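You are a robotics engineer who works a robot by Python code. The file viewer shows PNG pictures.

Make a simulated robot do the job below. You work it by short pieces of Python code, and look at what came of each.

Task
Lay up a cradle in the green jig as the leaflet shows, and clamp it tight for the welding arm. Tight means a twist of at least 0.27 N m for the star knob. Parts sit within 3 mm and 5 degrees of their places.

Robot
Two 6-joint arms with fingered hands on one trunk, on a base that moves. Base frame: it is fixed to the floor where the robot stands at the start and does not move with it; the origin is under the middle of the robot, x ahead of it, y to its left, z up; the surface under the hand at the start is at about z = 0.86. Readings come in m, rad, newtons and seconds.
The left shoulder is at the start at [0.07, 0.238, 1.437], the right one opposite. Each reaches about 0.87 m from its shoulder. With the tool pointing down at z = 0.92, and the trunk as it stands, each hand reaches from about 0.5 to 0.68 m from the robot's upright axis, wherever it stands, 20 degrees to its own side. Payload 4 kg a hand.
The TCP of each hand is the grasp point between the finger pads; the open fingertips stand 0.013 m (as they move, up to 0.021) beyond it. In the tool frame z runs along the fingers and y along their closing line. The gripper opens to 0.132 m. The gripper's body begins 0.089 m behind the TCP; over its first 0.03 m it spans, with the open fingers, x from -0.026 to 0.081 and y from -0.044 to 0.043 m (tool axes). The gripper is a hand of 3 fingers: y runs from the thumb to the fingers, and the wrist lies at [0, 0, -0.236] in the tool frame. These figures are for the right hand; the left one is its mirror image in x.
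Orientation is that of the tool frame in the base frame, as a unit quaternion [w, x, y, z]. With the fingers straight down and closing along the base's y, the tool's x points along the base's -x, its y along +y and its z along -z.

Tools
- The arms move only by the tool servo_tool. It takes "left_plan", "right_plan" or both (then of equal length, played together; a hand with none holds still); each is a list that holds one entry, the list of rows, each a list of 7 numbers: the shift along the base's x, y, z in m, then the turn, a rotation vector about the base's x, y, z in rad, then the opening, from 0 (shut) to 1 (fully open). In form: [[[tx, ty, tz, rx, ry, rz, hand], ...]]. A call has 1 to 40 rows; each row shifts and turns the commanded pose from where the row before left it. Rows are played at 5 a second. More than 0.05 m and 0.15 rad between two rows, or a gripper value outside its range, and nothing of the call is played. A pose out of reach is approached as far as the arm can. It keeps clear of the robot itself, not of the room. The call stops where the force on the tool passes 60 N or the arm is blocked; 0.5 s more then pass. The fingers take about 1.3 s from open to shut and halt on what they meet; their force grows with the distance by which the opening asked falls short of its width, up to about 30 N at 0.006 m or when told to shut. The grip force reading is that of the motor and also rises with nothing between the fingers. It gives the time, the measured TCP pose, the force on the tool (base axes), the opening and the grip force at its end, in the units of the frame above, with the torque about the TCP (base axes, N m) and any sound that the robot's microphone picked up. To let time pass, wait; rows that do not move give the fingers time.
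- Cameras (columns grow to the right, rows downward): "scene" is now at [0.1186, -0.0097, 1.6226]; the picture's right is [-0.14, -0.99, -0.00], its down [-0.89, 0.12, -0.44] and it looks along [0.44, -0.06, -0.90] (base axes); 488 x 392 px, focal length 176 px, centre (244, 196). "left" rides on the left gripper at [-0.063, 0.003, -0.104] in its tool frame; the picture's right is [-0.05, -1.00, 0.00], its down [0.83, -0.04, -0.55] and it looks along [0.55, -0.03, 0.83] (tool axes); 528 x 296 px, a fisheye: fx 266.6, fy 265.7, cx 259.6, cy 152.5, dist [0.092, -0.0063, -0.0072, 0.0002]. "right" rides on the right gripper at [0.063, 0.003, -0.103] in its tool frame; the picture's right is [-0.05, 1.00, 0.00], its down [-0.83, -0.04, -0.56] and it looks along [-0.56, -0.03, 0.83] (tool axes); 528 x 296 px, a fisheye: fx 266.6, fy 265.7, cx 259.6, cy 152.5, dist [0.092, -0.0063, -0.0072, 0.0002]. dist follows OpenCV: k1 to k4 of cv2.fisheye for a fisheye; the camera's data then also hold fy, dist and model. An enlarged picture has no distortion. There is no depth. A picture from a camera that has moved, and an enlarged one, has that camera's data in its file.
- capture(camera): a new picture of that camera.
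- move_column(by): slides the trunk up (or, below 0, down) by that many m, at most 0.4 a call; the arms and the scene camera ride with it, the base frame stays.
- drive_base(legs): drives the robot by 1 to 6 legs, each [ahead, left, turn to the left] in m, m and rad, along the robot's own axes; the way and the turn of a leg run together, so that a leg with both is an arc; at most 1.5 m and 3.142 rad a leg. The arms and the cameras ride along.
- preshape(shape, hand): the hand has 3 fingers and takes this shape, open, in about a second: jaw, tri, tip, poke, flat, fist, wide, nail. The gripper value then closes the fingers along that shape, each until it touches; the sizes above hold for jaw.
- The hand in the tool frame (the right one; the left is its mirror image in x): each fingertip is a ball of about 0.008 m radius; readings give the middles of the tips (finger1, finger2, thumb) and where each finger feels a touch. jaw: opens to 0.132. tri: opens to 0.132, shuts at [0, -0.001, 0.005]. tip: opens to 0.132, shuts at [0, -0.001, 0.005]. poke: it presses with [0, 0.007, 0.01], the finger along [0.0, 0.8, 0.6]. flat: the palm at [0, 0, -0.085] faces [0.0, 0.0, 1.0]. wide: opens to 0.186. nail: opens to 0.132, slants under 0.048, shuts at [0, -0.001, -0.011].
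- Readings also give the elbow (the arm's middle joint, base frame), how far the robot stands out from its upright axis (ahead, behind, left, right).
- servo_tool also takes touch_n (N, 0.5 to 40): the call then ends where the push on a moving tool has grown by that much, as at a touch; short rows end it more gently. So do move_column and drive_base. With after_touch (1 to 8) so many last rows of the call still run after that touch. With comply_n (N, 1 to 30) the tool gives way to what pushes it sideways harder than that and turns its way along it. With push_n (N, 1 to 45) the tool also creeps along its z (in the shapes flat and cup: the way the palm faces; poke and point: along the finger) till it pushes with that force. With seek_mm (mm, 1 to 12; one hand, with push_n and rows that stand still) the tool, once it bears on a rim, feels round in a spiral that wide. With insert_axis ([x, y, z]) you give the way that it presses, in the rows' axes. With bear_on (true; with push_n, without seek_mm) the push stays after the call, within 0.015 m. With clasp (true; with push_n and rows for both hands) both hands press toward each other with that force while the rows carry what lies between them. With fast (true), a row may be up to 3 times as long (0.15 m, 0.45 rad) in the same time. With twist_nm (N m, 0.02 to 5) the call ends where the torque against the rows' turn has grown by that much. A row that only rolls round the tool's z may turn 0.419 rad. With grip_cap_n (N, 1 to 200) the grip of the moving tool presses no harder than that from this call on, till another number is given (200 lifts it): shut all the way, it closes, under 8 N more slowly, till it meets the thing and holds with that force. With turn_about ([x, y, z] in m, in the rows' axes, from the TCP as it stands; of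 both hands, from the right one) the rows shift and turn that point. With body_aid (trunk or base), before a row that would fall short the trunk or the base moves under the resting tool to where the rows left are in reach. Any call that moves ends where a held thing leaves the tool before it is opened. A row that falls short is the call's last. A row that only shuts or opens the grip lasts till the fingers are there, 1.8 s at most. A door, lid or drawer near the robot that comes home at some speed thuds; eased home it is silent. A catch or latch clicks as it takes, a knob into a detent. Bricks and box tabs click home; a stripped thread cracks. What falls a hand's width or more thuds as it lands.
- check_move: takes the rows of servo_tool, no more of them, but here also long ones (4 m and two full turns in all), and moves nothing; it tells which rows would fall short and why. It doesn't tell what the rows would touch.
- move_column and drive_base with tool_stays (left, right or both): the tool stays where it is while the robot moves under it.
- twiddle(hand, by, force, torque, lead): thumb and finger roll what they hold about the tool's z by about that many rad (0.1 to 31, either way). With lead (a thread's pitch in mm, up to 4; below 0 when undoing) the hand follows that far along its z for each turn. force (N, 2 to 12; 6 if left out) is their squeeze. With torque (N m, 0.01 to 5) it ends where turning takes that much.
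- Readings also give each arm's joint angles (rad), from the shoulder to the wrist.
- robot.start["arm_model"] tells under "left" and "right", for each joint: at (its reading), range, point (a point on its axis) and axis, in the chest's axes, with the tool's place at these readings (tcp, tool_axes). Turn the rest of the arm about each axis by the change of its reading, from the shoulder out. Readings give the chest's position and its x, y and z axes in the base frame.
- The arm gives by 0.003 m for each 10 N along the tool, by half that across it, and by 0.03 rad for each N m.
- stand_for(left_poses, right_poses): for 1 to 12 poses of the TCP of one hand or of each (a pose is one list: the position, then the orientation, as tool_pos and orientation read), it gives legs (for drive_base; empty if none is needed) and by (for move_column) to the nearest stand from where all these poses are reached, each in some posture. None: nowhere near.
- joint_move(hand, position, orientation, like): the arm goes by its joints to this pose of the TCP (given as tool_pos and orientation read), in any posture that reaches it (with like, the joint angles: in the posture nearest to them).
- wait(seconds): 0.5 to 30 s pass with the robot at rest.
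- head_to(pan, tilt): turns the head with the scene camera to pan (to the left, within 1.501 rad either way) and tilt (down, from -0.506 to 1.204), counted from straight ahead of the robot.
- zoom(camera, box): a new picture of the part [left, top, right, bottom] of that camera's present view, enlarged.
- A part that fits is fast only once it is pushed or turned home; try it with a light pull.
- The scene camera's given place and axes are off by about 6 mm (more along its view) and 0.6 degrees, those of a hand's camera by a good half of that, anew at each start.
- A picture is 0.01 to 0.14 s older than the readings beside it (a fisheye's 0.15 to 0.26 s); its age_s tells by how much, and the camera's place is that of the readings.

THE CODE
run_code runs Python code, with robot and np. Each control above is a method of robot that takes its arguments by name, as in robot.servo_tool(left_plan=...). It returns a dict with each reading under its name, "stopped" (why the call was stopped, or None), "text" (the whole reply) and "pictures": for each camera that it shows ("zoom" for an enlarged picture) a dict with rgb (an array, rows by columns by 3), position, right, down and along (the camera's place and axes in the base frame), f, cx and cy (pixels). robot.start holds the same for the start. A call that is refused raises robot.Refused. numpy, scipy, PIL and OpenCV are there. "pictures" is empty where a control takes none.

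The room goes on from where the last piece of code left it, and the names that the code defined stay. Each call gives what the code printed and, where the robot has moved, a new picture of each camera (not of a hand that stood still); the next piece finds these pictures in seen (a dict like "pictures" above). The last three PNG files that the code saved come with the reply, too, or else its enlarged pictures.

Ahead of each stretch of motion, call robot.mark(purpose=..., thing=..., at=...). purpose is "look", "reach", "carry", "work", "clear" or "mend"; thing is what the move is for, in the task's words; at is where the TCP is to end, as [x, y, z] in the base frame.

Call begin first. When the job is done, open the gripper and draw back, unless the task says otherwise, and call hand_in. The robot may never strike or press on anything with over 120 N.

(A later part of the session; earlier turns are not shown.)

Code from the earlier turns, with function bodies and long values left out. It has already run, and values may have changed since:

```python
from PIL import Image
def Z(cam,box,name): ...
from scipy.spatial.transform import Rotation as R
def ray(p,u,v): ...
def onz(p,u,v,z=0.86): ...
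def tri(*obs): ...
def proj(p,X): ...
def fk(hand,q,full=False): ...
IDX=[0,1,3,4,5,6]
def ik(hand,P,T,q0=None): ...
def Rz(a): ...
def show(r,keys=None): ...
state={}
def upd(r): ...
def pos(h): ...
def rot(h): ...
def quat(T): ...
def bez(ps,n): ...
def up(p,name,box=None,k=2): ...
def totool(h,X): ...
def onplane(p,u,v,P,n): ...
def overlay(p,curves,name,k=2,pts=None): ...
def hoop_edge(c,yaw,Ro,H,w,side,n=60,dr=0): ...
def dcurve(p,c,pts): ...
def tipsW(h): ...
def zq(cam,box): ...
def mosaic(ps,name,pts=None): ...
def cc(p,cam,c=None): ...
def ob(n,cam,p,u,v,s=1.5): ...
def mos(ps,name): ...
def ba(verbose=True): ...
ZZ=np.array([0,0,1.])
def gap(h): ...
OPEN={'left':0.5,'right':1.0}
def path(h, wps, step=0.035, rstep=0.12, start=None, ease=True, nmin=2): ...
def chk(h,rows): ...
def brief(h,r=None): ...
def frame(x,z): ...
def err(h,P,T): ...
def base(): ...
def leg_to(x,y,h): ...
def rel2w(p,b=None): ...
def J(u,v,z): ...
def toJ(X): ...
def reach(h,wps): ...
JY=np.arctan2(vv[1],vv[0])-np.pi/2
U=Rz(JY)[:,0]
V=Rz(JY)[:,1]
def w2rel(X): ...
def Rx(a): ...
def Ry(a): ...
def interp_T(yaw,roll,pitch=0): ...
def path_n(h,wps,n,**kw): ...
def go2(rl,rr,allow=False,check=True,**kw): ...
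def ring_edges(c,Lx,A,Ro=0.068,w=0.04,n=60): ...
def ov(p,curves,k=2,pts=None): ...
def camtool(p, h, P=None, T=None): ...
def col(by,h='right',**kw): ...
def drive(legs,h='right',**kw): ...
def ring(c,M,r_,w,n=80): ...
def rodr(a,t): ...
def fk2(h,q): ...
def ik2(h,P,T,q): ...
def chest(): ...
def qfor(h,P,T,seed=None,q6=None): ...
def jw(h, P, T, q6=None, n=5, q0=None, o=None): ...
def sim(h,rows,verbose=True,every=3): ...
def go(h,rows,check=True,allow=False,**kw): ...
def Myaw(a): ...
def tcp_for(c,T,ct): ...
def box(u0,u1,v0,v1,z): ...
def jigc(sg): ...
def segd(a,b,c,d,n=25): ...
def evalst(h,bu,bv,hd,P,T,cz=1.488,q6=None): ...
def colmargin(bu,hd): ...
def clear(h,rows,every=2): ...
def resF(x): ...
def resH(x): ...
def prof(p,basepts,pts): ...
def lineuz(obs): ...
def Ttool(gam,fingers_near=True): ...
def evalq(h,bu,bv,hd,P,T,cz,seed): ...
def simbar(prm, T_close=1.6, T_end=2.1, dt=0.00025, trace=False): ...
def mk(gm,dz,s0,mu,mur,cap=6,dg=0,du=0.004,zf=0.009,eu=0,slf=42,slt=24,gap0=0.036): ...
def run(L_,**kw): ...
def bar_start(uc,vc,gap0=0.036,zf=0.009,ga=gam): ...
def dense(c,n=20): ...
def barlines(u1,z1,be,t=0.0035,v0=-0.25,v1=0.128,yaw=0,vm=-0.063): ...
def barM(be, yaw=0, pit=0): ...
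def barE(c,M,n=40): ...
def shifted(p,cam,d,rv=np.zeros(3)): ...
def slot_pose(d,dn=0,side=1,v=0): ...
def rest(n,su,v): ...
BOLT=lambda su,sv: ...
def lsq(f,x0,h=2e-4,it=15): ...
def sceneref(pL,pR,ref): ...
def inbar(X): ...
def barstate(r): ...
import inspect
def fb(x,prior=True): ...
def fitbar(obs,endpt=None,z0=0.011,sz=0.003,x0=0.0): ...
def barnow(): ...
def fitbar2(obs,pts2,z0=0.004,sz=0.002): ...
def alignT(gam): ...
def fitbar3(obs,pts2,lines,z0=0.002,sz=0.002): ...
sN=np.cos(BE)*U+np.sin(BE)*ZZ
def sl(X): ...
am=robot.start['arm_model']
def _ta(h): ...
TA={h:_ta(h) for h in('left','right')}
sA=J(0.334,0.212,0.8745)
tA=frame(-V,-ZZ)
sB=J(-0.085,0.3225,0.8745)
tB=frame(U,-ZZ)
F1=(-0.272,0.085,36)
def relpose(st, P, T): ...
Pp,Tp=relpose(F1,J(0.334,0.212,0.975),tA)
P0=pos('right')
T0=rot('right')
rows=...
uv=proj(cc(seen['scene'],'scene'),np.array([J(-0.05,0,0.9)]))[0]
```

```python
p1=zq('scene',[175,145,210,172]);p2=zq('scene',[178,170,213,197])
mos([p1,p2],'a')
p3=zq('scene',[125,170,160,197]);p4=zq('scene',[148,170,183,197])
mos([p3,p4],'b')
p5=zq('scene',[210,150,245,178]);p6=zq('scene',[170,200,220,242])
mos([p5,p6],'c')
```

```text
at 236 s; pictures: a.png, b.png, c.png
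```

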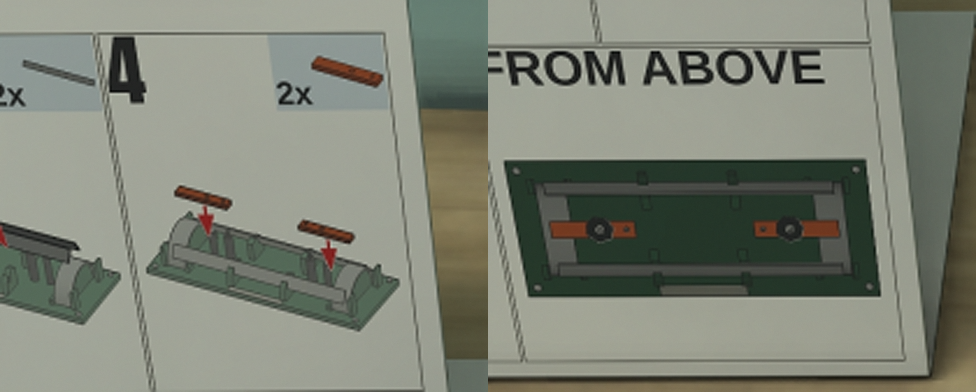

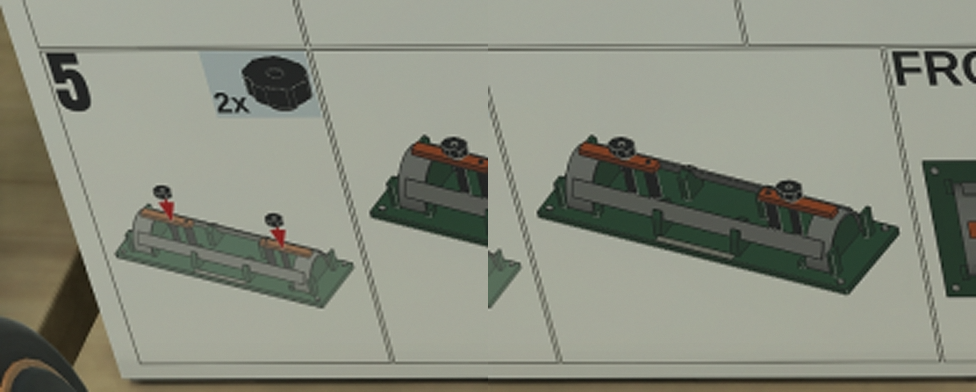

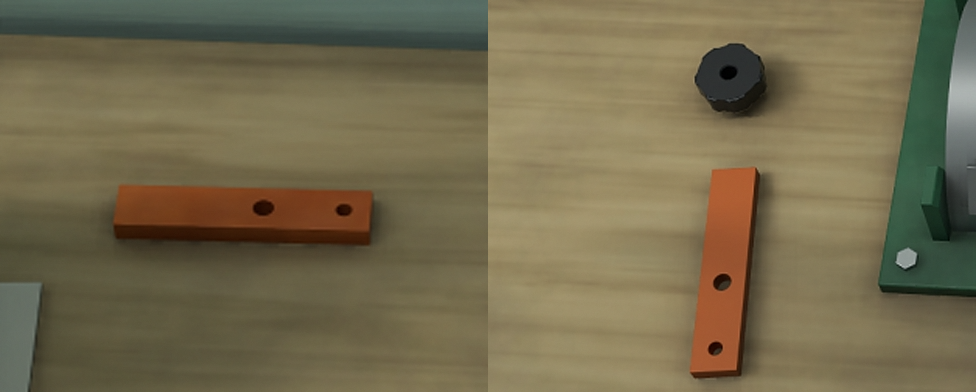

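```python
for nm,uv_ in [('A big',(263,207)),('A small',(344,209))]: print(nm,toJ(onz(cc(p5,'scene'),*uv_,0.871)))
b=J(F1[0],F1[1],0);leg=leg_to(b[0],b[1],JY+np.radians(F1[2]));print(leg)
robot.mark(purpose='reach',thing='far orange strap',at=[float(a) for a in sA])
r=drive([leg])
print(toJ(np.r_[base()[:2],0]),np.degrees(base()[2]-JY),toJ(pos('right')),toJ(pos('left')))
```

```text
A big [0.3346 0.1944 0.871 ]
A small [0.3353 0.1583 0.871 ]
[0.25079796701015217, -0.08176517133713408, 0.2197530807638791]
t 238.5 stopped None pos [ 0.6605 -0.1728  0.9756] gap 0.0485 grip 0.0 F [0.2, 0.7, -0.6] M [-0.02, -0.01, 0.03] q [0.503, 0.026, 0.0, 1.145, 0.024, -1.646, -2.529]
base [ 0.0324 -0.1881  0.433 ]
[-0.2733  0.0833  0.    ] 35.670372753031835 [0.3406 0.2167 0.9756] [-0.0209  0.5624  1.0026]
at 238 s; pictures: scene, right, left
```

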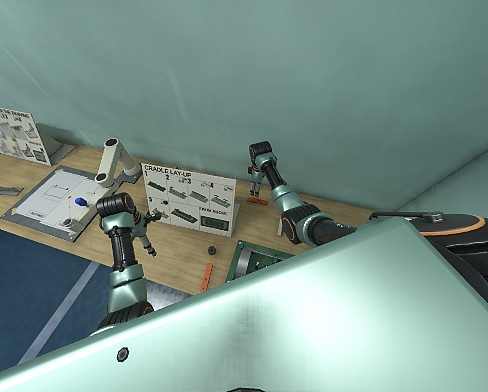

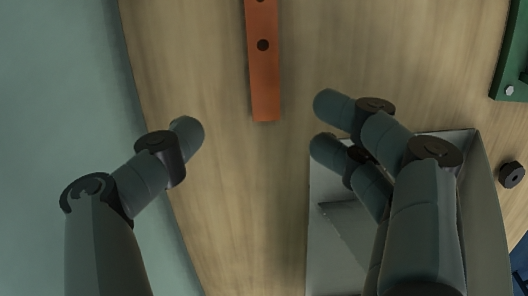

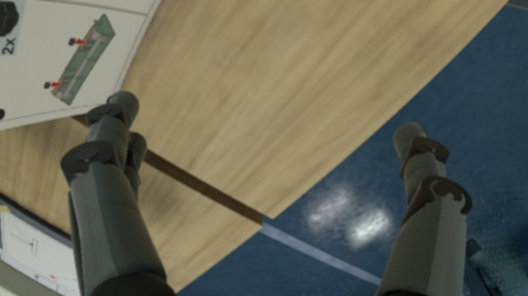

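```python
pa=Z('right',[200,0,330,130],'a')
pb=Z('scene',[243,189,273,213],'b')
```

```text
a (528, 528, 3) {'position': array([ 0.6456, -0.2361,  1.0785]), 'right': array([-0.9718,  0.2358,  0.0038]), 'down': array([0.1979, 0.8066, 0.5569]), 'along': array([ 0.1282,  0.542 , -0.8305]), 'f': 956.5, 'cx': 241.6, 'cy': 609.0, 'age_s': 0.202}
b (392, 488, 3) {'position': array([ 0.1601, -0.1588,  1.6792]), 'right': array([ 0.0862, -0.9963,  0.001 ]), 'down': array([-0.8394, -0.0732, -0.5385]), 'along': array([ 0.5366,  0.0456, -0.8426]), 'f': 2823.2, 'cx': 20.0, 'cy': 116.0, 'age_s': 0.038}
at 238 s; pictures: a.png, b.png
```

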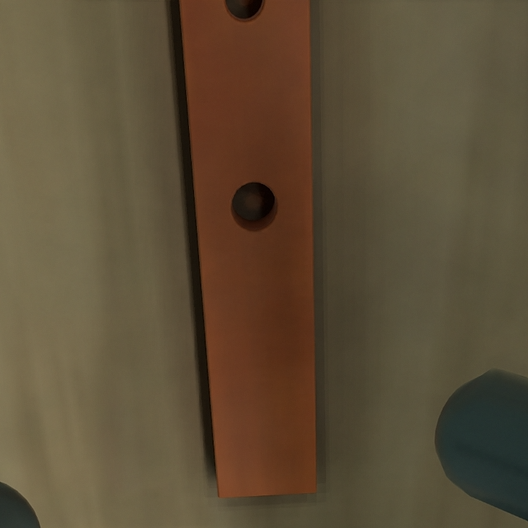

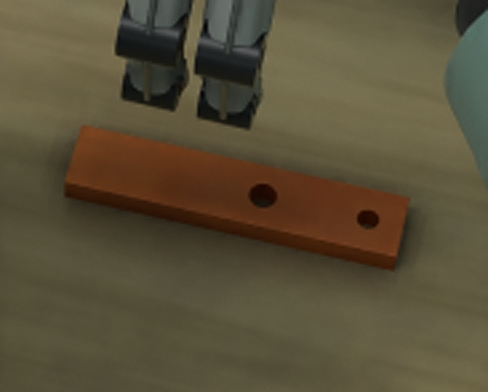

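```python
qa=cc(pa,'right');qb=cc(pb,'scene')
for nm,a,b in [('big',(254.5,206.5),(262.5,195)),('far end corner',(218,497),(83,126)),('near end corner',(316,493),(66,182))]:
    print(nm,toJ(onz(qa,*a,0.871)),toJ(onz(qb,*b,0.871)))
print('edges hand',[toJ(onz(qa,*a,0.871)).round(4) for a in [(180,0),(310,0),(231,206),(278,206),(224,0),(264,0)]])
print('scene',[toJ(onz(qb,*a,0.871)).round(4) for a in [(368,218),(409,198),(397,254)]])
for top,bot in [((66,182),(65,196)),((397,254),(394,269))]:
    X=onz(qb,*top,0.871)
    print([ (t_,proj(qb,X-t_*ZZ)[0].round(1)) for t_ in (0.008,0.010,0.012)],bot)
# hole depth in hand view: the far wall's lower rim
X=onz(qa,254.5,231,0.871);print([(t_,proj(qa,X-t_*ZZ)[0].round(1)) for t_ in (0.008,0.010,0.012)],'seen 222')
```

```text
big [0.3352 0.1951 0.871 ] [0.3348 0.1942 0.871 ]
far end corner [0.3464 0.2612 0.871 ] [0.345  0.2595 0.871 ]
near end corner [0.3225 0.2612 0.871 ] [0.3218 0.2592 0.871 ]
edges hand [array([0.3477, 0.1588, 0.871 ]), array([0.3238, 0.1598, 0.871 ]), array([0.34  , 0.1948, 0.871 ]), array([0.3304, 0.1952, 0.871 ]), array([0.3396, 0.1592, 0.871 ]), array([0.3323, 0.1595, 0.871 ])]
scene [array([0.3357, 0.1582, 0.871 ]), array([0.347 , 0.1466, 0.871 ]), array([0.3247, 0.1461, 0.871 ])]
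[(0.008, array([ 65.7, 194.3])), (0.01, array([ 65.7, 197.3])), (0.012, array([ 65.6, 200.4]))] (65, 196)
[(0.008, array([394.4, 266. ])), (0.01, array([393.7, 268.9])), (0.012, array([393.1, 271.9]))] (394, 269)
[(0.008, array([254. , 222.5])), (0.01, array([253.8, 220.5])), (0.012, array([253.7, 218.5]))] seen 222
at 238 s; pictures: none, as the robot has not moved
```

```python
tA=Rz(np.radians(1.0))@frame(-V,-ZZ)
sA=J(0.3349,0.2068,0.8815)
rows=path('right',[(sA+0.03*ZZ,tA,0.30),(sA,tA,0.28)],step=0.024)
r=go('right',rows)
r=go('right',[[0,0,-0.002,0,0,0,0.28]]*6,touch_n=2.5,allow=True)
print(toJ(pos('right')),[toJ(x).round(4) for x in tipsW('right')])
pa=Z('right',[190,20,350,180],'a')
```

```text
t 240.7 stopped None pos [ 0.654  -0.1834  0.8818] gap 0.0372 grip 0.0 F [-0.5, 0.4, 1.0] M [0.02, -0.01, 0.0] q [0.55, 0.031, 0.0, 0.768, 0.03, -1.318, -2.552]
t 242.3 stopped stopped in row 5 (right hand): the force on the tool changed by as much as was asked; the commanded pose now lies on the row's line, as far along as the tool got pos [ 0.6541 -0.183   0.875 ] gap 0.0377 grip 0.0 F [0.0, 0.5, 0.5] M [-0.02, 0.03, 0.0] q [0.564, 0.031, 0.0, 0.719, 0.03, -1.283, -2.553]
   right_touch [[0.0124, 0.0258, 0.0152], [-0.0111, 0.0253, 0.0155], None]
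   stopped in row 5 (right hand) the force on the tool changed by as much as was asked; the commanded pose now lies on the row's line, as far along as the tool got
[0.3363 0.2055 0.875 ] [array([0.31  , 0.1926, 0.8704]), array([0.3095, 0.2175, 0.8698]), array([0.3648, 0.2061, 0.8703])]
a (528, 528, 3) {'position': array([ 0.6404, -0.2441,  0.9783]), 'right': array([-0.9734,  0.2292,  0.0017]), 'down': array([0.1914, 0.8091, 0.5555]), 'along': array([ 0.126 ,  0.541 , -0.8315]), 'f': 805.4, 'cx': 227.8, 'cy': 441.4, 'age_s': 0.207}
at 242 s; pictures: scene, right, a.png
```

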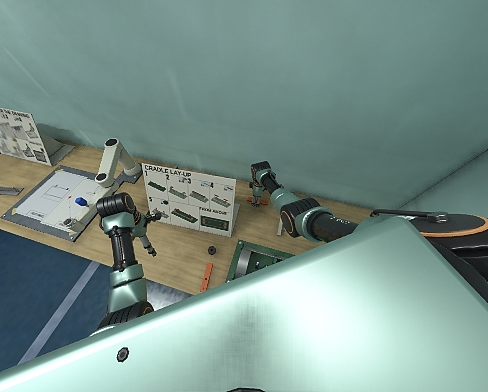

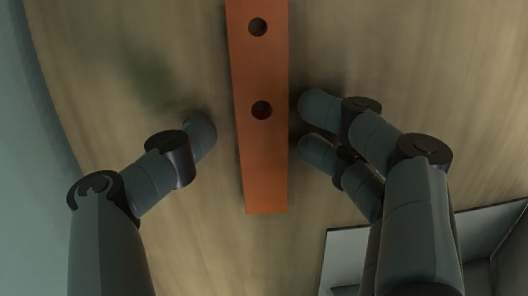

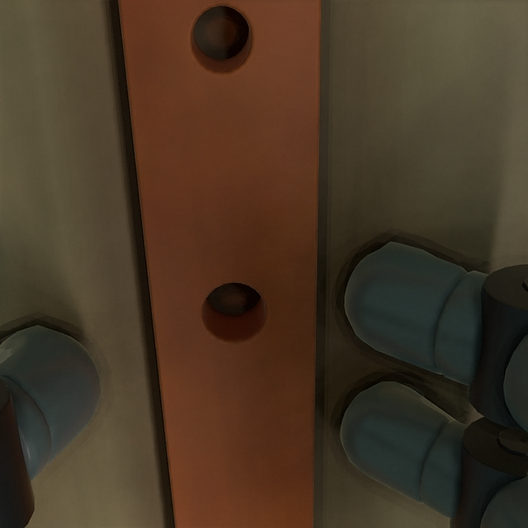

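```python
rows=[list(-0.001*U)+[0,0,0,0.22],list(-0.001*U)+[0,0,0,0.12],[0,0,0,0,0,0,0],[0,0,0,0,0,0,0],[0,0,0,0,0,0,0]]
r=go('right',rows,grip_cap_n=9,push_n=3,allow=True)
print(toJ(pos('right')),np.array(state['right_fingertips']),[toJ(x).round(4) for x in tipsW('right')])
pa=Z('right',[190,20,350,180],'a')
```

```text
t 244.4 stopped None pos [ 0.6516 -0.1829  0.8727] gap 0.0233 grip 8.8 F [-0.2, 0.4, 3.8] M [-0.03, -0.04, -0.01] q [0.555, 0.03, 0.0, 0.728, 0.028, -1.283, -2.55]
   left_mean force [-0.2, 0.37, 0.11]
   right_mean force [-0.5, -0.21, 1.86]
   right_touch [[0.0128, 0.0117, 0.0068], [-0.0116, 0.0103, 0.0043], [0.0002, -0.0162, 0.0062]]
[0.3338 0.2051 0.8727] [[ 0.0112  0.0162  0.0055]
 [-0.0122  0.0165  0.0045]
 [ 0.0001 -0.0209  0.003 ]] [array([0.3177, 0.1937, 0.8672]), array([0.3171, 0.2171, 0.8682]), array([0.3547, 0.2053, 0.8696])]
a (528, 528, 3) {'position': array([ 0.6387, -0.243 ,  0.9782]), 'right': array([-0.9735,  0.2287, -0.001 ]), 'down': array([0.1897, 0.8095, 0.5556]), 'along': array([ 0.1279,  0.5407, -0.8315]), 'f': 805.4, 'cx': 227.8, 'cy': 441.4, 'age_s': 0.193}
at 244 s; pictures: scene, right, a.png
```

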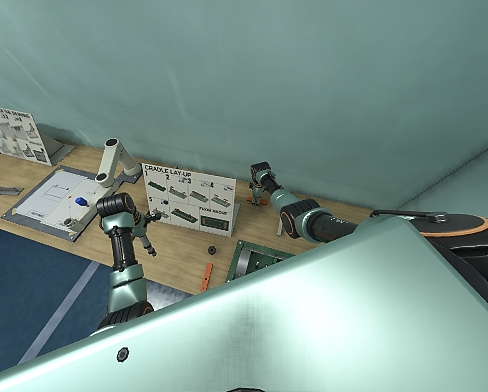

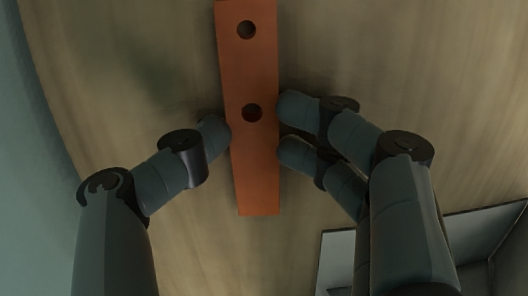

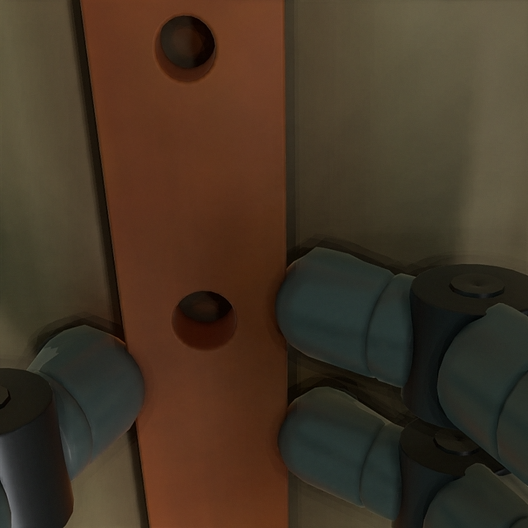

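```python
robot.mark(purpose='carry',thing='far orange strap',at=[float(a) for a in J(0,-0.14,0.956)])
rows=[[0,0,0.004,0,0,0,0],[0,0,0.006,0,0,0,0],[0,0,0.005,0,0,0,0]]
r=go('right',rows)
print(toJ(pos('right')),np.array(state['right_fingertips']))
pa2=Z('right',[190,20,350,180],'a')
```

```text
t 245.5 stopped None pos [ 0.6512 -0.1831  0.8867] gap 0.0231 grip 9.1 F [-0.4, 0.2, -1.5] M [-0.01, 0.0, -0.03] q [0.522, 0.031, 0.0, 0.829, 0.03, -1.353, -2.55]
   right_touch [[0.0113, 0.0097, 0.0041], [-0.0114, 0.01, 0.0042], [-0.0007, -0.0138, 0.0055]]
[0.3334 0.2048 0.8867] [[ 0.0112  0.0162  0.0055]
 [-0.0122  0.0165  0.0045]
 [-0.0004 -0.021   0.0049]]
a (528, 528, 3) {'position': array([ 0.6393, -0.244 ,  0.9905]), 'right': array([-0.9736,  0.2282,  0.0047]), 'down': array([0.1923, 0.8093, 0.555 ]), 'along': array([ 0.1228,  0.5412, -0.8319]), 'f': 805.4, 'cx': 227.8, 'cy': 441.4, 'age_s': 0.204}
at 245 s; pictures: scene, right, a.png
```

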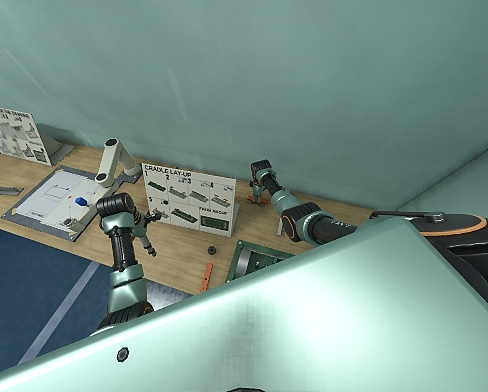

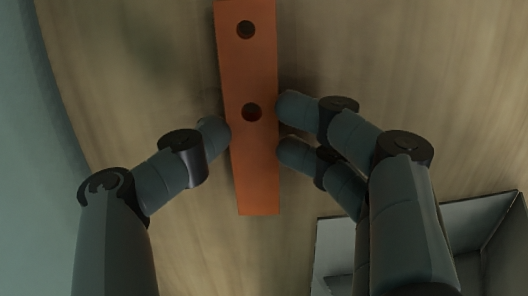

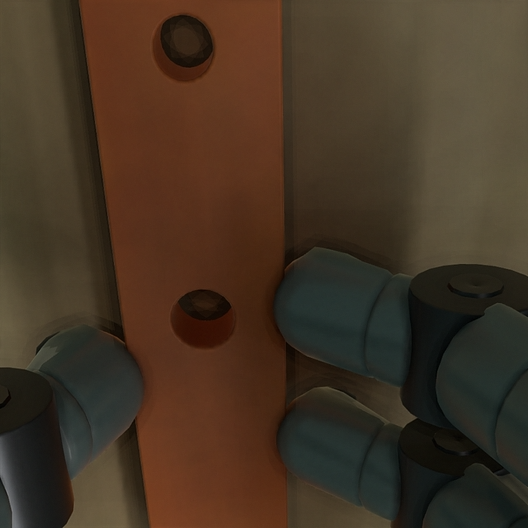

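```python
P0=pos('right');T0=rot('right')
rows=path('right',[(P0+0.05*ZZ-0.003*V,T0,0),(J(0.318,0.185,1.005),T0,0)],step=0.025)
r=go('right',rows)
b=J(-0.54,0.0,0);leg=leg_to(b[0],b[1],JY);print(leg)
r=drive([leg])
print(toJ(np.r_[base()[:2],0]),np.degrees(base()[2]-JY),toJ(pos('right')),toJ(pos('left')))
pa2=Z('right',[190,20,350,180],'a')
```

```text
t 247.1 stopped None pos [ 0.6321 -0.2002  1.0063] gap 0.023 grip 8.9 F [0.0, -0.2, -1.8] M [0.0, 0.03, 0.01] q [0.389, 0.059, 0.0, 1.414, 0.058, -1.803, -2.536]
   right_touch [[0.0102, 0.0094, 0.0046], [-0.0117, 0.0095, 0.0051], [0.0, -0.0137, 0.0061]]
[-0.28392301537587683, 0.002410217334690773, -0.6225654499540796]
t 249.8 stopped None pos [ 0.2376 -0.5791  1.0078] gap 0.022 grip 9.3 F [0.6, -0.3, -1.6] M [-0.01, 0.02, 0.02] q [0.386, 0.059, 0.0, 1.419, 0.058, -1.801, -2.536]
   right_touch [[0.0116, 0.0104, 0.0048], [-0.0115, 0.0101, 0.0053], [0.0001, -0.0142, 0.0046]]
base [-0.2356 -0.2193 -0.192 ]
[-0.5307  0.0022  0.    ] -0.13948944264462365 [ 0.0019 -0.262   1.0078] [-0.0513  0.243   1.002 ]
a (528, 528, 3) {'position': array([ 0.1899, -0.6199,  1.1109]), 'right': array([-0.6513,  0.7589, -0.0016]), 'down': array([0.6295, 0.5413, 0.5574]), 'along': array([ 0.4239,  0.362 , -0.8302]), 'f': 805.4, 'cx': 227.8, 'cy': 441.4, 'age_s': 0.197}
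at 250 s; pictures: scene, right, left, a.png
```

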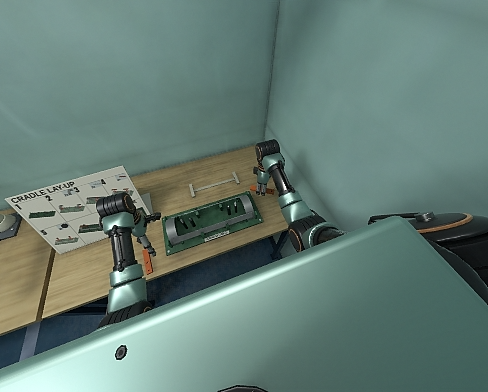

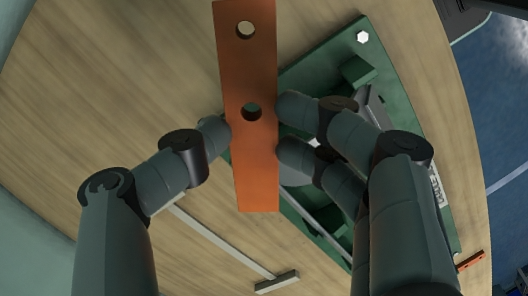

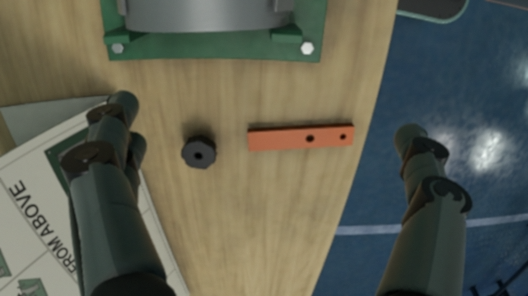

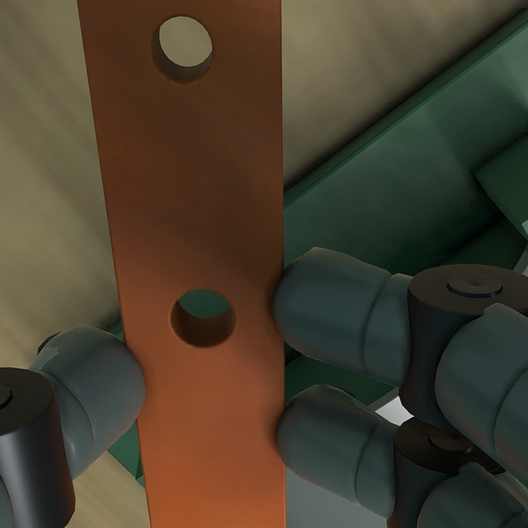

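```python
pB=zq('left',[170,100,370,190]);Image.fromarray(pB['rgb']).save('b.png')
tS=frame(V,-ZZ)
P0=pos('right');T0=rot('right')
ang=R.from_matrix(tS@T0.T).as_rotvec();print(np.degrees(ang))
Pq=J(-0.002,-0.138,0.996)
Tm=R.from_rotvec(ang*0.6).as_matrix()@T0
rows=path('right',[(J(0,-0.185,1.008),Tm,0),(Pq,tS,0)],step=0.03,rstep=0.14)
print(len(rows));sim('right',rows)
r=go('right',rows)
pa=Z('right',[190,0,350,230],'a')
uv=proj(cc(seen['scene'],'scene'),np.array([J(0,-0.125,0.965)]))[0]
pb=Z('scene',[int(uv[0]-22),int(uv[1]-18),int(uv[0]+22),int(uv[1]+18)],'c')
```

```text
[   0.2134   -0.0203 -144.4002]
20
2 J [ 0.0016 -0.2445  1.0079] [ 0.39  0.02  1.41  0.02 -1.8  -2.19] 0.0 elbow [-0.313 -0.242  1.201] wrist [ 0.001 -0.244  1.244]
5 J [ 0.0011 -0.2239  1.008 ] [ 0.39 -0.03  1.41 -0.03 -1.8  -1.79] 0.0 elbow [-0.313 -0.225  1.201] wrist [ 0.001 -0.224  1.244]
8 J [ 0.0006 -0.2039  1.008 ] [ 0.39 -0.08  1.41 -0.08 -1.8  -1.38] 0.0 elbow [-0.314 -0.209  1.202] wrist [ 0.    -0.204  1.244]
11 J [-0.     -0.1844  1.008 ] [ 0.39 -0.13  1.4  -0.13 -1.79 -0.97] 0.0 elbow [-0.314 -0.194  1.204] wrist [-0.    -0.184  1.244]
14 J [-0.0007 -0.1654  1.0053] [ 0.39 -0.18  1.39 -0.17 -1.78 -0.57] 0.0 elbow [-0.315 -0.18   1.206] wrist [-0.001 -0.165  1.242]
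17 J [-0.0016 -0.147   0.9994] [ 0.38 -0.22  1.36 -0.21 -1.75 -0.16] 0.0 elbow [-0.317 -0.167  1.208] wrist [-0.002 -0.147  1.236]
19 J [-0.002 -0.138  0.996] [ 0.38 -0.24  1.34 -0.22 -1.74  0.05] 0.0 elbow [-0.317 -0.161  1.209] wrist [-0.002 -0.138  1.232]
right hand would fall short: row 16, 17, 18, 19, 20 (row 16: the arm would meet the robot's body; short by 0.005 m and 0.105 rad; no clear posture reaches the last pose from here; it does with the base 0.071 m ahead and 0.071 to the left; it does with the tool turned by [0.052, 0.262, 0.0] rad about the base axes; with body_aid the robot looks for a place from which the rows are in reach)
right fingertips at the last pose, as now bent (base frame): [[0.276, -0.448, 0.99], [0.271, -0.472, 0.99], [0.237, -0.453, 0.991]]
Traceback (most recent call last):
  File "code169", line 9, in <module>
    r=go('right',rows)
  File "code69", line 43, in go
    if not chk(h,rows): raise Exception('out of reach')
                        ^^^^^^^^^^^^^^^^^^^^^^^^^^^^^^^
Exception: out of reach
at 250 s; pictures: scene, b.png
```

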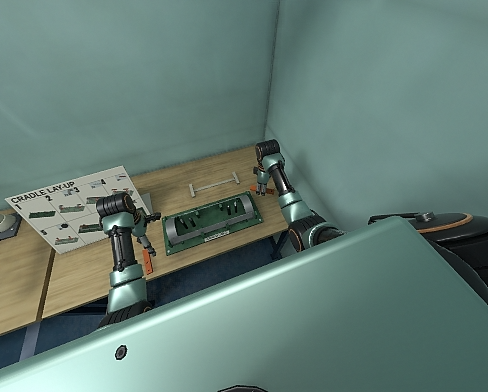

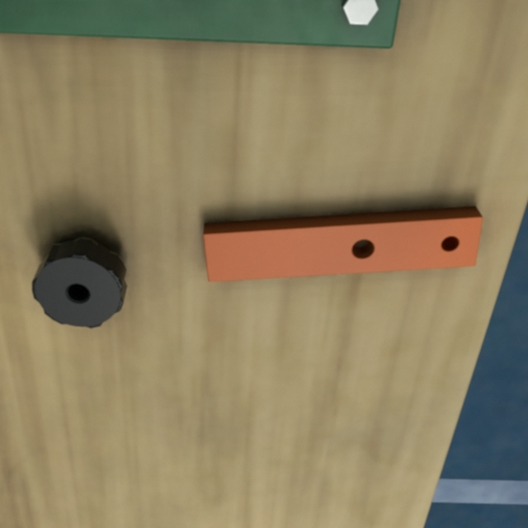

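```python
def reach2(h,P,T,n=8):
    P0,T0=pos(h),rot(h);rv=R.from_matrix(T@T0.T).as_rotvec();d=P-P0
    c=robot.check_move(**{h+'_plan':[[list(d/n)+list(rv/n)+[OPEN[h]]]*n]})['text']
    return 'ok' if 'every row is in reach' in c else c.split('\n')[0][28:120]
for st in [(-0.55,0,0),(-0.565,0,0),(-0.58,0,0),(-0.595,0,0),(-0.531,0.002,5),(-0.531,0.002,8)]:
    print(st)
    for h,P_,T_ in [('right',J(0,-0.1275,1.0),tS),('right',J(0,-0.1275,0.95),tS),('left',J(0,0.1275,1.0),tS),('left',J(0,0.1275,0.95),tS),('left',J(-0.09,0.322,0.873),Rz(0.1)@frame(U,-ZZ)),('left',J(0.015,0.339,0.875),tS)]:
        print('   ',h,toJ(P_).round(3),reach2(h,*relpose(st,P_,T_)))
```

```text
(-0.55, 0, 0)
    right [-0.    -0.127  1.   ]  row 7, 8 (row 7: the arm would meet the robot's body; short by 0.005 m and 0.105 rad; no cl
    right [-0.    -0.127  0.95 ]  row 8 (row 8: the arm would meet the robot's body; short by 0.012 m and 0.192 rad; no clear
    left [0.    0.128 1.   ] row 7, 8 (row 7: the arm would meet the robot's body; short by 0.011 m and 0.0 rad; no clear
    left [0.    0.128 0.95 ] ok
    left [-0.09   0.322  0.873] ok
    left [0.015 0.339 0.875] ok
(-0.565, 0, 0)
    right [-0.    -0.127  1.   ]  row 8 (row 8: the arm would meet the robot's body; short by 0.007 m and 0.14 rad; no clear 
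    right [-0.    -0.127  0.95 ] ok
    left [0.    0.128 1.   ] ok
    left [0.    0.128 0.95 ] ok
    left [-0.09   0.322  0.873] ok
    left [0.015 0.339 0.875] ok
(-0.58, 0, 0)
    right [-0.    -0.127  1.   ] ok
    right [-0.    -0.127  0.95 ] ok
    left [0.    0.128 1.   ] ok
    left [0.    0.128 0.95 ] ok
    left [-0.09   0.322  0.873] ok
    left [0.015 0.339 0.875] row 8 (row 8: the arm is stretched; short by 0.016 m and 0.0 rad; the last pose is in reach 
(-0.595, 0, 0)
    right [-0.    -0.127  1.   ] ok
    right [-0.    -0.127  0.95 ] ok
    left [0.    0.128 1.   ] ok
    left [0.    0.128 0.95 ] ok
    left [-0.09   0.322  0.873] ok
    left [0.015 0.339 0.875] row 8 (row 8: the arm is stretched; short by 0.027 m and 0.0 rad; the last pose is in reach 
(-0.531, 0.002, 5)
    right [-0.    -0.127  1.   ] ok
    right [-0.    -0.127  0.95 ] ok
    left [0.    0.128 1.   ] row 4, 5, 6, 7, 8 (row 4: the arm would meet the robot's body; short by 0.013 m and 0.0 rad;
    left [0.    0.128 0.95 ] row 4, 5, 6, 7, 8 (row 4: the arm would meet the robot's body; short by 0.009 m and 0.0 rad;
    left [-0.09   0.322  0.873] ok
    left [0.015 0.339 0.875] ok
(-0.531, 0.002, 8)
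    right [-0.    -0.127  1.   ] ok
    right [-0.    -0.127  0.95 ] ok
    left [0.    0.128 1.   ] row 4, 5, 6, 7, 8 (row 4: the arm would meet the robot's body; short by 0.026 m and 0.017 ra
    left [0.    0.128 0.95 ] row 4, 5, 6, 7, 8 (row 4: the arm would meet the robot's body; short by 0.026 m and 0.017 ra
    left [-0.09   0.322  0.873] ok
    left [0.015 0.339 0.875] ok
at 250 s; pictures: scene
```

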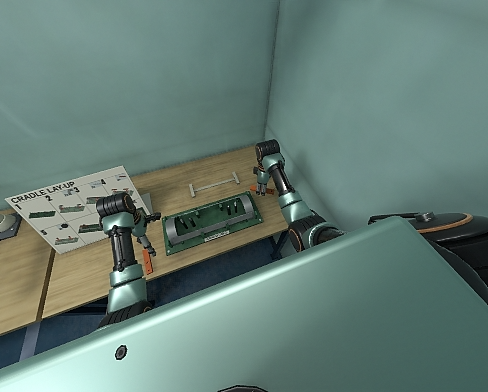

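```python
r=drive([[-0.046,0.004,0.0]])
print(toJ(np.r_[base()[:2],0]),np.degrees(base()[2]-JY),toJ(pos('right')),toJ(pos('left')))
P0=pos('right');T0=rot('right')
ang=R.from_matrix(tS@T0.T).as_rotvec()
Pq=J(-0.002,-0.138,0.996)
Tm=R.from_rotvec(ang*0.6).as_matrix()@T0
rows=path('right',[(J(-0.018,-0.185,1.008),Tm,0),(Pq,tS,0)],step=0.03,rstep=0.14)
r=go('right',rows)
pa=Z('right',[190,0,350,230],'a')
uv=proj(cc(seen['scene'],'scene'),np.array([J(0,-0.125,0.965)]))[0]
```

```text
t 252.0 stopped stopped in leg 1: the held thing left the tool; the commanded pose is now the measured one pos [ 0.1936 -0.5663  1.0079] gap 0.0 grip 9.4 F [-0.2, 0.2, 0.1] M [-0.04, -0.02, -0.02] q [0.386, 0.059, 0.0, 1.424, 0.058, -1.805, -2.536]
   heard thud
   stopped in leg 1 the held thing left the tool; the commanded pose is now the measured one
base [-0.2788 -0.2003 -0.196 ]
Traceback (most recent call last):
  File "code171", line 1, in <module>
    r=drive([[-0.046,0.004,0.0]])
  File "code58", line 8, in drive
    if r['stopped']: raise Exception('stopped')
                     ^^^^^^^^^^^^^^^^^^^^^^^^^^
Exception: stopped
at 252 s; pictures: scene, right, left
```

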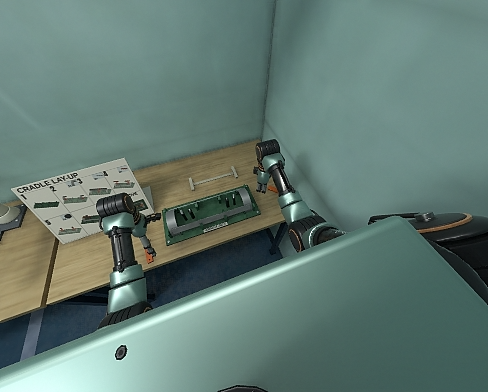

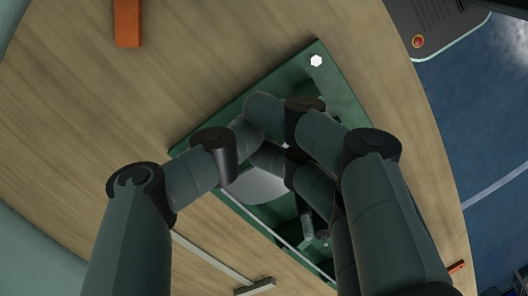

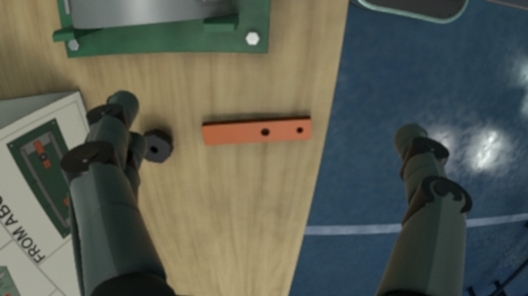

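```python
print(toJ(np.r_[base()[:2],0]),np.degrees(base()[2]-JY),toJ(pos('right')),toJ(pos('left')))
pj=Z('scene',[155,170,295,260],'a')
pk=Z('scene',[245,170,295,210],'b')
pa=Z('right',[70,0,190,90],'c')
```

```text
[-0.5767  0.0127  0.    ] -0.36867256069695314 [-0.0438 -0.2577  1.0079] [-0.0987  0.2485  1.0027]
a (392, 488, 3) {'position': array([-0.1654, -0.2534,  1.6794]), 'right': array([-0.5177, -0.8556,  0.0005]), 'down': array([-0.7202,  0.4354, -0.5402]), 'along': array([ 0.4619, -0.28  , -0.8416]), 'f': 615.1, 'cx': 310.2, 'cy': 129.8, 'age_s': 0.032}
b (392, 488, 3) {'position': array([-0.1654, -0.2534,  1.6794]), 'right': array([-0.5177, -0.8556,  0.0005]), 'down': array([-0.7202,  0.4354, -0.5402]), 'along': array([ 0.4619, -0.28  , -0.8416]), 'f': 1722.2, 'cx': -9.8, 'cy': 254.6, 'age_s': 0.032}
c (528, 528, 3) {'position': array([ 0.1467, -0.6059,  1.1113]), 'right': array([-0.6519,  0.7582, -0.0013]), 'down': array([0.6301, 0.5427, 0.5555]), 'along': array([ 0.4219,  0.3614, -0.8316]), 'f': 830.1, 'cx': 751.1, 'cy': 667.7, 'age_s': 0.196}
at 252 s; pictures: a.png, b.png, c.png
```

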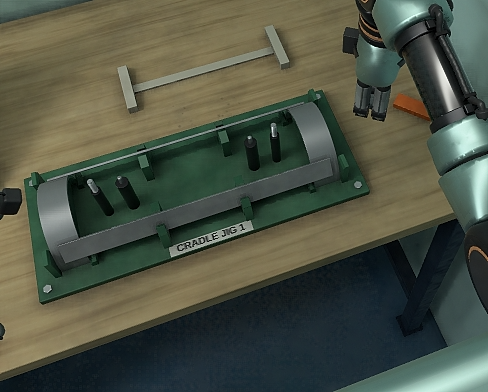

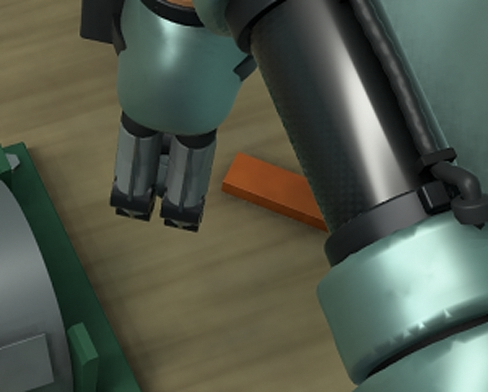

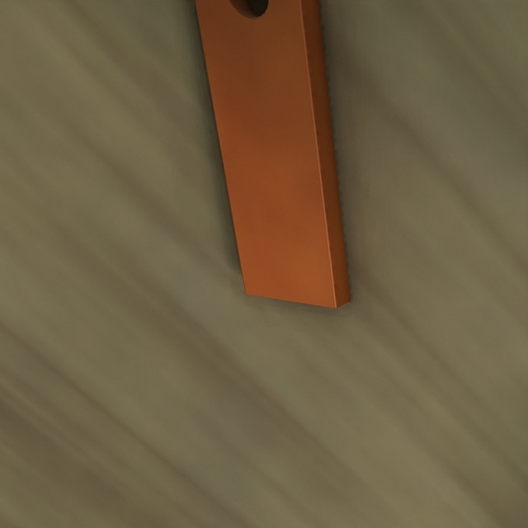

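```python
qa=cc(pa,'right');qk=cc(pk,'scene')
A_=[toJ(onz(qa,*a,0.871)) for a in [(245,294),(336,307),(195,0),(301,0),(249,-2)]]
print([a.round(4) for a in A_]);print([toJ(onz(qk,*a,0.871)).round(4) for a in [(239,153),(223,181),(326,221)]])
e_=(A_[0]+A_[1])/2;d_=((A_[2]-A_[0])/np.linalg.norm(A_[2]-A_[0])+(A_[3]-A_[1])/np.linalg.norm(A_[3]-A_[1]))/2
print(e_,d_,np.degrees(np.arctan2(d_[1],d_[0])))
big=e_+0.066*d_;com=e_+0.0565*d_;print('big',big,'com',com,'far end',e_+0.114*d_)
dS=d_[0]*U+d_[1]*V
tG=frame(dS/np.linalg.norm(dS),-ZZ)
for z_ in (0.95,0.87):
    P_=J(com[0],com[1],z_);q,e=qfor('right',P_,tG,seed=np.array(state['right_joint angles']));C,Bc=chest();pts=C+fk2('right',q)[2]@Bc.T
    print(q[IDX].round(2),round(e,4),[toJ(p_).round(3) for p_ in pts[[1,2,4]]],reach2('right',P_,tG))
print(state['stands out'])
```

```text
[array([ 0.0509, -0.3551,  0.871 ]), array([ 0.0343, -0.338 ,  0.871 ]), array([ 0.0052, -0.398 ,  0.871 ]), array([-0.0138, -0.3831,  0.871 ]), array([-0.0048, -0.3906,  0.871 ])]
[array([ 0.0494, -0.3546,  0.871 ]), array([ 0.0344, -0.3375,  0.871 ]), array([-0.0115, -0.3808,  0.871 ])]
[ 0.0426 -0.3465  0.871 ] [-0.7296 -0.6839  0.    ] -136.8522948010095
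big [-0.0055 -0.3916  0.871 ] com [ 0.0014 -0.3852  0.871 ] far end [-0.0405 -0.4245  0.871 ]
[ 0.65  0.27  0.76  0.22 -1.43 -2.53] 0.0 [array([-0.51 , -0.23 ,  1.486]), array([-0.299, -0.317,  1.258]), array([ 0.001, -0.385,  1.186])] ok
[ 0.76  0.23  0.33  0.19 -1.12 -2.59] 0.02 [array([-0.51 , -0.23 ,  1.486]), array([-0.273, -0.305,  1.281]), array([-0.012, -0.377,  1.116])]  row 8 (row 8: the arm is stretched; short by 0.017 m and 0.017 rad; the last pose is in rea
[0.584, 0.271, 0.294, 0.336]
at 252 s; pictures: scene
```

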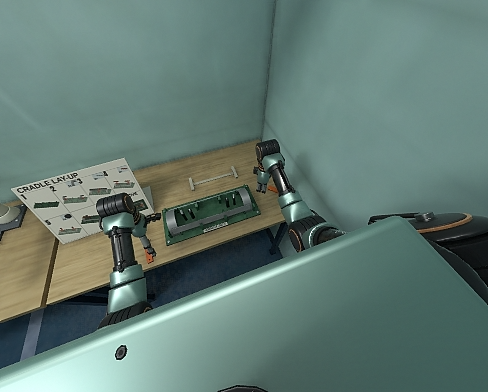

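```python
for h,P_,T_ in [('right',J(0,-0.135,1.0+0.03),tS),('right',J(0,-0.135,0.95+0.03),tS),('right',J(com[0],com[1],0.865+0.03),tG),('left',J(0,0.135,1.0+0.03),tS),('left',J(0,0.135,0.95+0.03),tS),('left',J(0.015,0.339,0.875+0.03),tS)]:
    print('   ',h,toJ(P_).round(3),reach2(h,P_,T_))
robot.mark(purpose='mend',thing='fallen orange strap',at=[float(a) for a in J(com[0],com[1],0.872)])
r=upd(robot.preshape(shape='nail',hand='right'));OPEN['right']=1.0;brief('right',r);print(np.array(state['right_fingertips']))
r=col(-0.03)
Pg=J(com[0],com[1],0.93)
rows=path('right',[(J(-0.015,-0.345,0.962),tG,0.3),(Pg,tG,0.27)],step=0.028)
sim('right',rows)
r=go('right',rows,grip_cap_n=200)
print(np.array(state['right_fingertips']))
pa=Z('right',[150,0,390,230],'a')
uv=proj(cc(seen['scene'],'scene'),np.array([pos('right')]))[0]
pb=Z('scene',[int(uv[0]-40),int(uv[1]-50),int(uv[0]+50),int(uv[1]+25)],'b')
```

```text
right [ 0.    -0.135  1.03 ] ok
    right [ 0.    -0.135  0.98 ] ok
    right [ 0.001 -0.385  0.895] ok
    left [-0.     0.135  1.03 ] ok
    left [-0.     0.135  0.98 ] ok
    left [0.015 0.339 0.905] ok
t 252.9 stopped None pos [ 0.1943 -0.5654  1.0077] gap 0.1242 grip 0.0 F [-0.6, 0.4, -0.3] M [0.06, 0.0, 0.0] q [0.386, 0.059, 0.0, 1.424, 0.058, -1.805, -2.536]
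[[ 0.0115  0.0698  0.0074]
 [-0.012   0.0709  0.0065]
 [ 0.     -0.07    0.0061]]
t 254.1 stopped None pos [ 0.1948 -0.5657  0.9783] gap 0.1314 grip 0.1 F [-0.2, 0.2, 0.2] M [-0.02, -0.03, -0.02] q [0.384, 0.059, 0.0, 1.428, 0.058, -1.806, -2.536]
2 J [-0.0246 -0.3172  0.9704] [ 0.46  0.19  1.25  0.17 -1.72 -2.46] 0.0 elbow [-0.34  -0.291  1.189] wrist [-0.025 -0.317  1.207]
5 J [-0.0024 -0.3767  0.9391] [ 0.59  0.27  0.91  0.22 -1.53 -2.5 ] 0.0 elbow [-0.31  -0.317  1.218] wrist [-0.002 -0.377  1.175]
6 J [ 0.0014 -0.3852  0.93  ] [ 0.63  0.28  0.82  0.22 -1.47 -2.52] 0.0 elbow [-0.303 -0.318  1.226] wrist [ 0.001 -0.385  1.166]
t 256.7 stopped None pos [ 0.212  -0.7003  0.9292] gap 0.0341 grip 0.0 F [-0.1, -0.2, 0.3] M [0.03, 0.01, 0.01] q [0.607, 0.279, 0.0, 0.867, 0.229, -1.496, -2.512]
[[ 0.0129  0.0254 -0.0107]
 [-0.0121  0.0247 -0.0108]
 [ 0.0002 -0.0274 -0.0124]]
a (528, 528, 3) {'position': array([ 0.1596, -0.731 ,  1.0337]), 'right': array([-0.4905,  0.8715,  0.001 ]), 'down': array([0.7256, 0.4077, 0.5543]), 'along': array([ 0.4827,  0.2726, -0.8324]), 'f': 507.7, 'cx': 238.1, 'cy': 353.3, 'age_s': 0.202}
b (392, 488, 3) {'position': array([-0.164 , -0.2543,  1.6496]), 'right': array([-0.5177, -0.8556,  0.0005]), 'down': array([-0.7207,  0.4357, -0.5393]), 'along': array([ 0.4611, -0.2796, -0.8421]), 'f': 922.2, 'cx': 29.7, 'cy': 324.1, 'age_s': 0.038}
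at 257 s; pictures: scene, right, left, a.png, b.png
```

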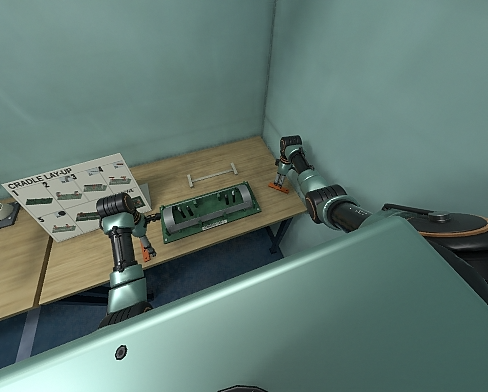

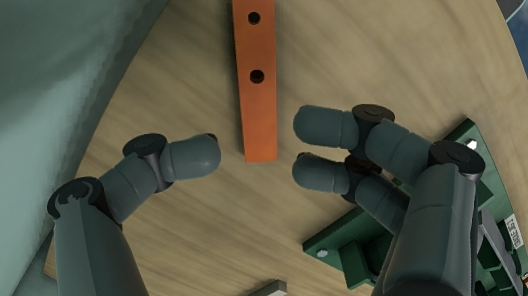

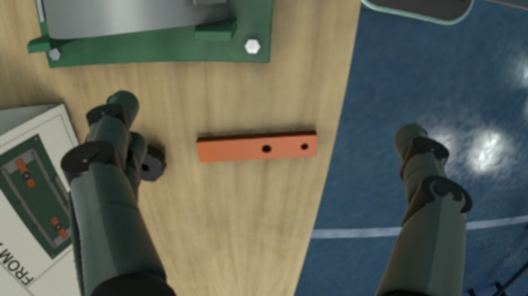

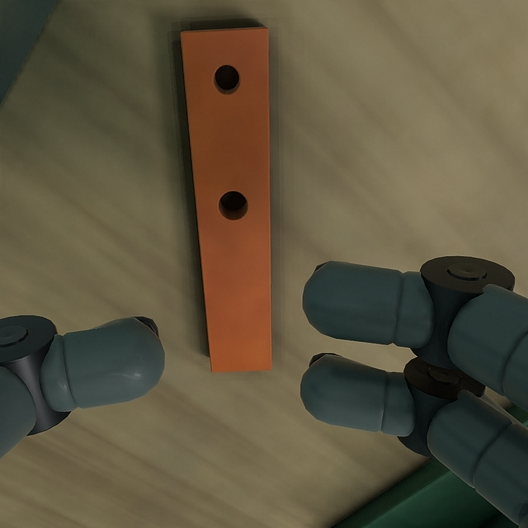

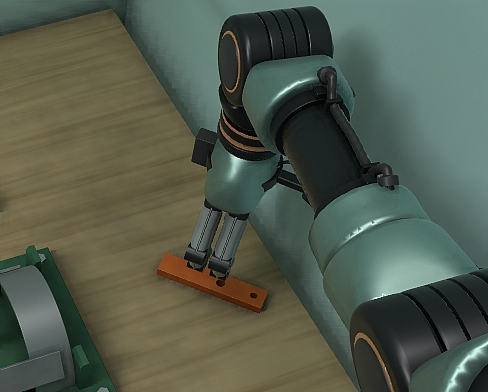

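```python
qa=cc(pa,'right')
Cn=[onz(qa,*a,0.871) for a in [(181,31),(268,28),(211,372),(272,370),(227,79.5),(233,205.5)]]
print([toJ(a).round(4) for a in Cn])
e1=(Cn[0]+Cn[1])/2;e0=(Cn[2]+Cn[3])/2;dS=(e1-e0)/np.linalg.norm(e1-e0);print(np.linalg.norm(e1-e0),np.degrees(np.arctan2(dS@V,dS@U)),(Cn[5]-e0)@dS,(Cn[4]-e0)@dS)
cg=(e0+e1)/2-0.0008*dS;print(toJ(cg))
tG=frame(dS,-ZZ)
Pg=np.r_[cg[:2],0.864]+0.001*tG[:,1]
rows=path('right',[(Pg+0.02*ZZ,tG,0.27),(Pg,tG,0.27)],step=0.02)
r=go('right',rows)
r=go('right',[[0,0,-0.002,0,0,0,0.27]]*6,touch_n=3,allow=True)
print(toJ(pos('right')),np.array(state['right_fingertips']),[toJ(x).round(4) for x in tipsW('right')])
pa=Z('right',[170,0,370,200],'a')
```

```text
[array([-0.0321, -0.4328,  0.871 ]), array([-0.048 , -0.4153,  0.871 ]), array([ 0.0518, -0.3545,  0.871 ]), array([ 0.0353, -0.3367,  0.871 ]), array([-0.0313, -0.4158,  0.871 ]), array([-0.0048, -0.391 ,  0.871 ])]
0.1146207323962131 -136.82316215385814 0.06629706735075354 0.10256106608204797
[ 0.0023 -0.3843  0.871 ]
t 258.4 stopped None pos [ 0.2155 -0.6974  0.8638] gap 0.034 grip 0.1 F [-0.2, 0.7, -0.7] M [-0.01, 0.01, -0.01] q [0.803, 0.237, 0.0, 0.314, 0.182, -1.138, -2.581]
right hand would fall short: row 3, 5 (row 3: the arm is stretched; short by 0.003 m and 0.0 rad; the last pose is in reach with the trunk moved by -0.15 m; with body_aid the robot looks for a place from which the rows are in reach)
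right fingertips at the last pose, as now bent (base frame): [[0.192, -0.682, 0.863], [0.213, -0.67, 0.863], [0.23, -0.72, 0.864]]
Traceback (most recent call last):
  File "code175", line 10, in <module>
    r=go('right',[[0,0,-0.002,0,0,0,0.27]]*6,touch_n=3,allow=True)
  File "code69", line 43, in go
    if not chk(h,rows): raise Exception('out of reach')
                        ^^^^^^^^^^^^^^^^^^^^^^^^^^^^^^^
Exception: out of reach
at 258 s; pictures: scene, right
```

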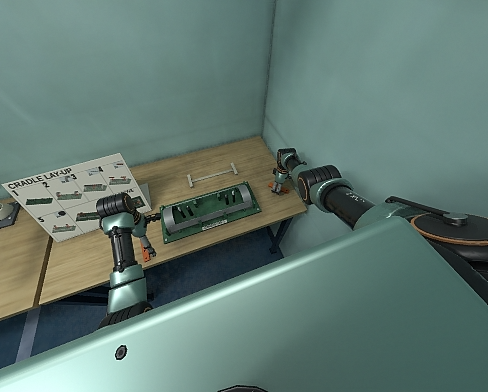

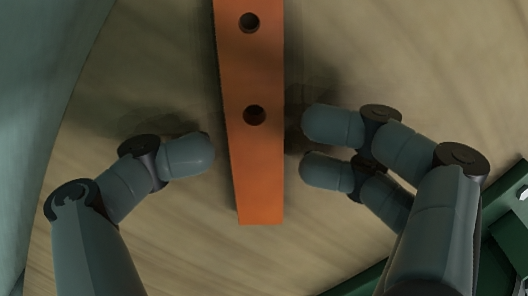

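```python
r=col(-0.02,tool_stays='right')
print(toJ(pos('right')),toJ(pos('left')))
r=go('right',[[0,0,-0.002,0,0,0,0.27]]*6,touch_n=3,allow=True)
print(toJ(pos('right')),np.array(state['right_fingertips']),[toJ(x).round(4) for x in tipsW('right')])
pa=Z('right',[170,0,370,200],'a')
```

```text
t 259.5 stopped None pos [ 0.2153 -0.6975  0.8641] gap 0.034 grip 0.1 F [0.0, 0.5, -0.5] M [-0.02, -0.02, 0.02] q [0.693, 0.25, 0.0, 0.578, 0.199, -1.292, -2.546]
[ 0.0023 -0.3825  0.8641] [-0.0978  0.2488  0.9524]
t 261.2 stopped stopped in row 6 (right hand): the force on the tool changed by as much as was asked; the commanded pose now lies on the row's line, as far along as the tool got pos [ 0.2176 -0.6959  0.8578] gap 0.0341 grip 0.0 F [-0.4, -0.3, 0.8] M [0.0, 0.0, 0.01] q [0.724, 0.244, 0.0, 0.504, 0.192, -1.248, -2.555]
   stopped in row 6 (right hand) the force on the tool changed by as much as was asked; the commanded pose now lies on the row's line, as far along as the tool got
[ 0.0042 -0.3805  0.8578] [[ 0.0109  0.026  -0.0111]
 [-0.0117  0.0256 -0.011 ]
 [ 0.0002 -0.0274 -0.0124]] [array([-0.0215, -0.3691,  0.8689]), array([-0.0048, -0.3539,  0.8689]), array([ 0.0229, -0.4006,  0.8701])]
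a (528, 528, 3) {'position': array([ 0.1621, -0.7265,  0.9599]), 'right': array([-0.4915,  0.8709,  0.0016]), 'down': array([0.7248, 0.4082, 0.5551]), 'along': array([ 0.4828,  0.274 , -0.8318]), 'f': 620.5, 'cx': 234.0, 'cy': 409.0, 'age_s': 0.205}
at 261 s; pictures: scene, right, left, a.png
```

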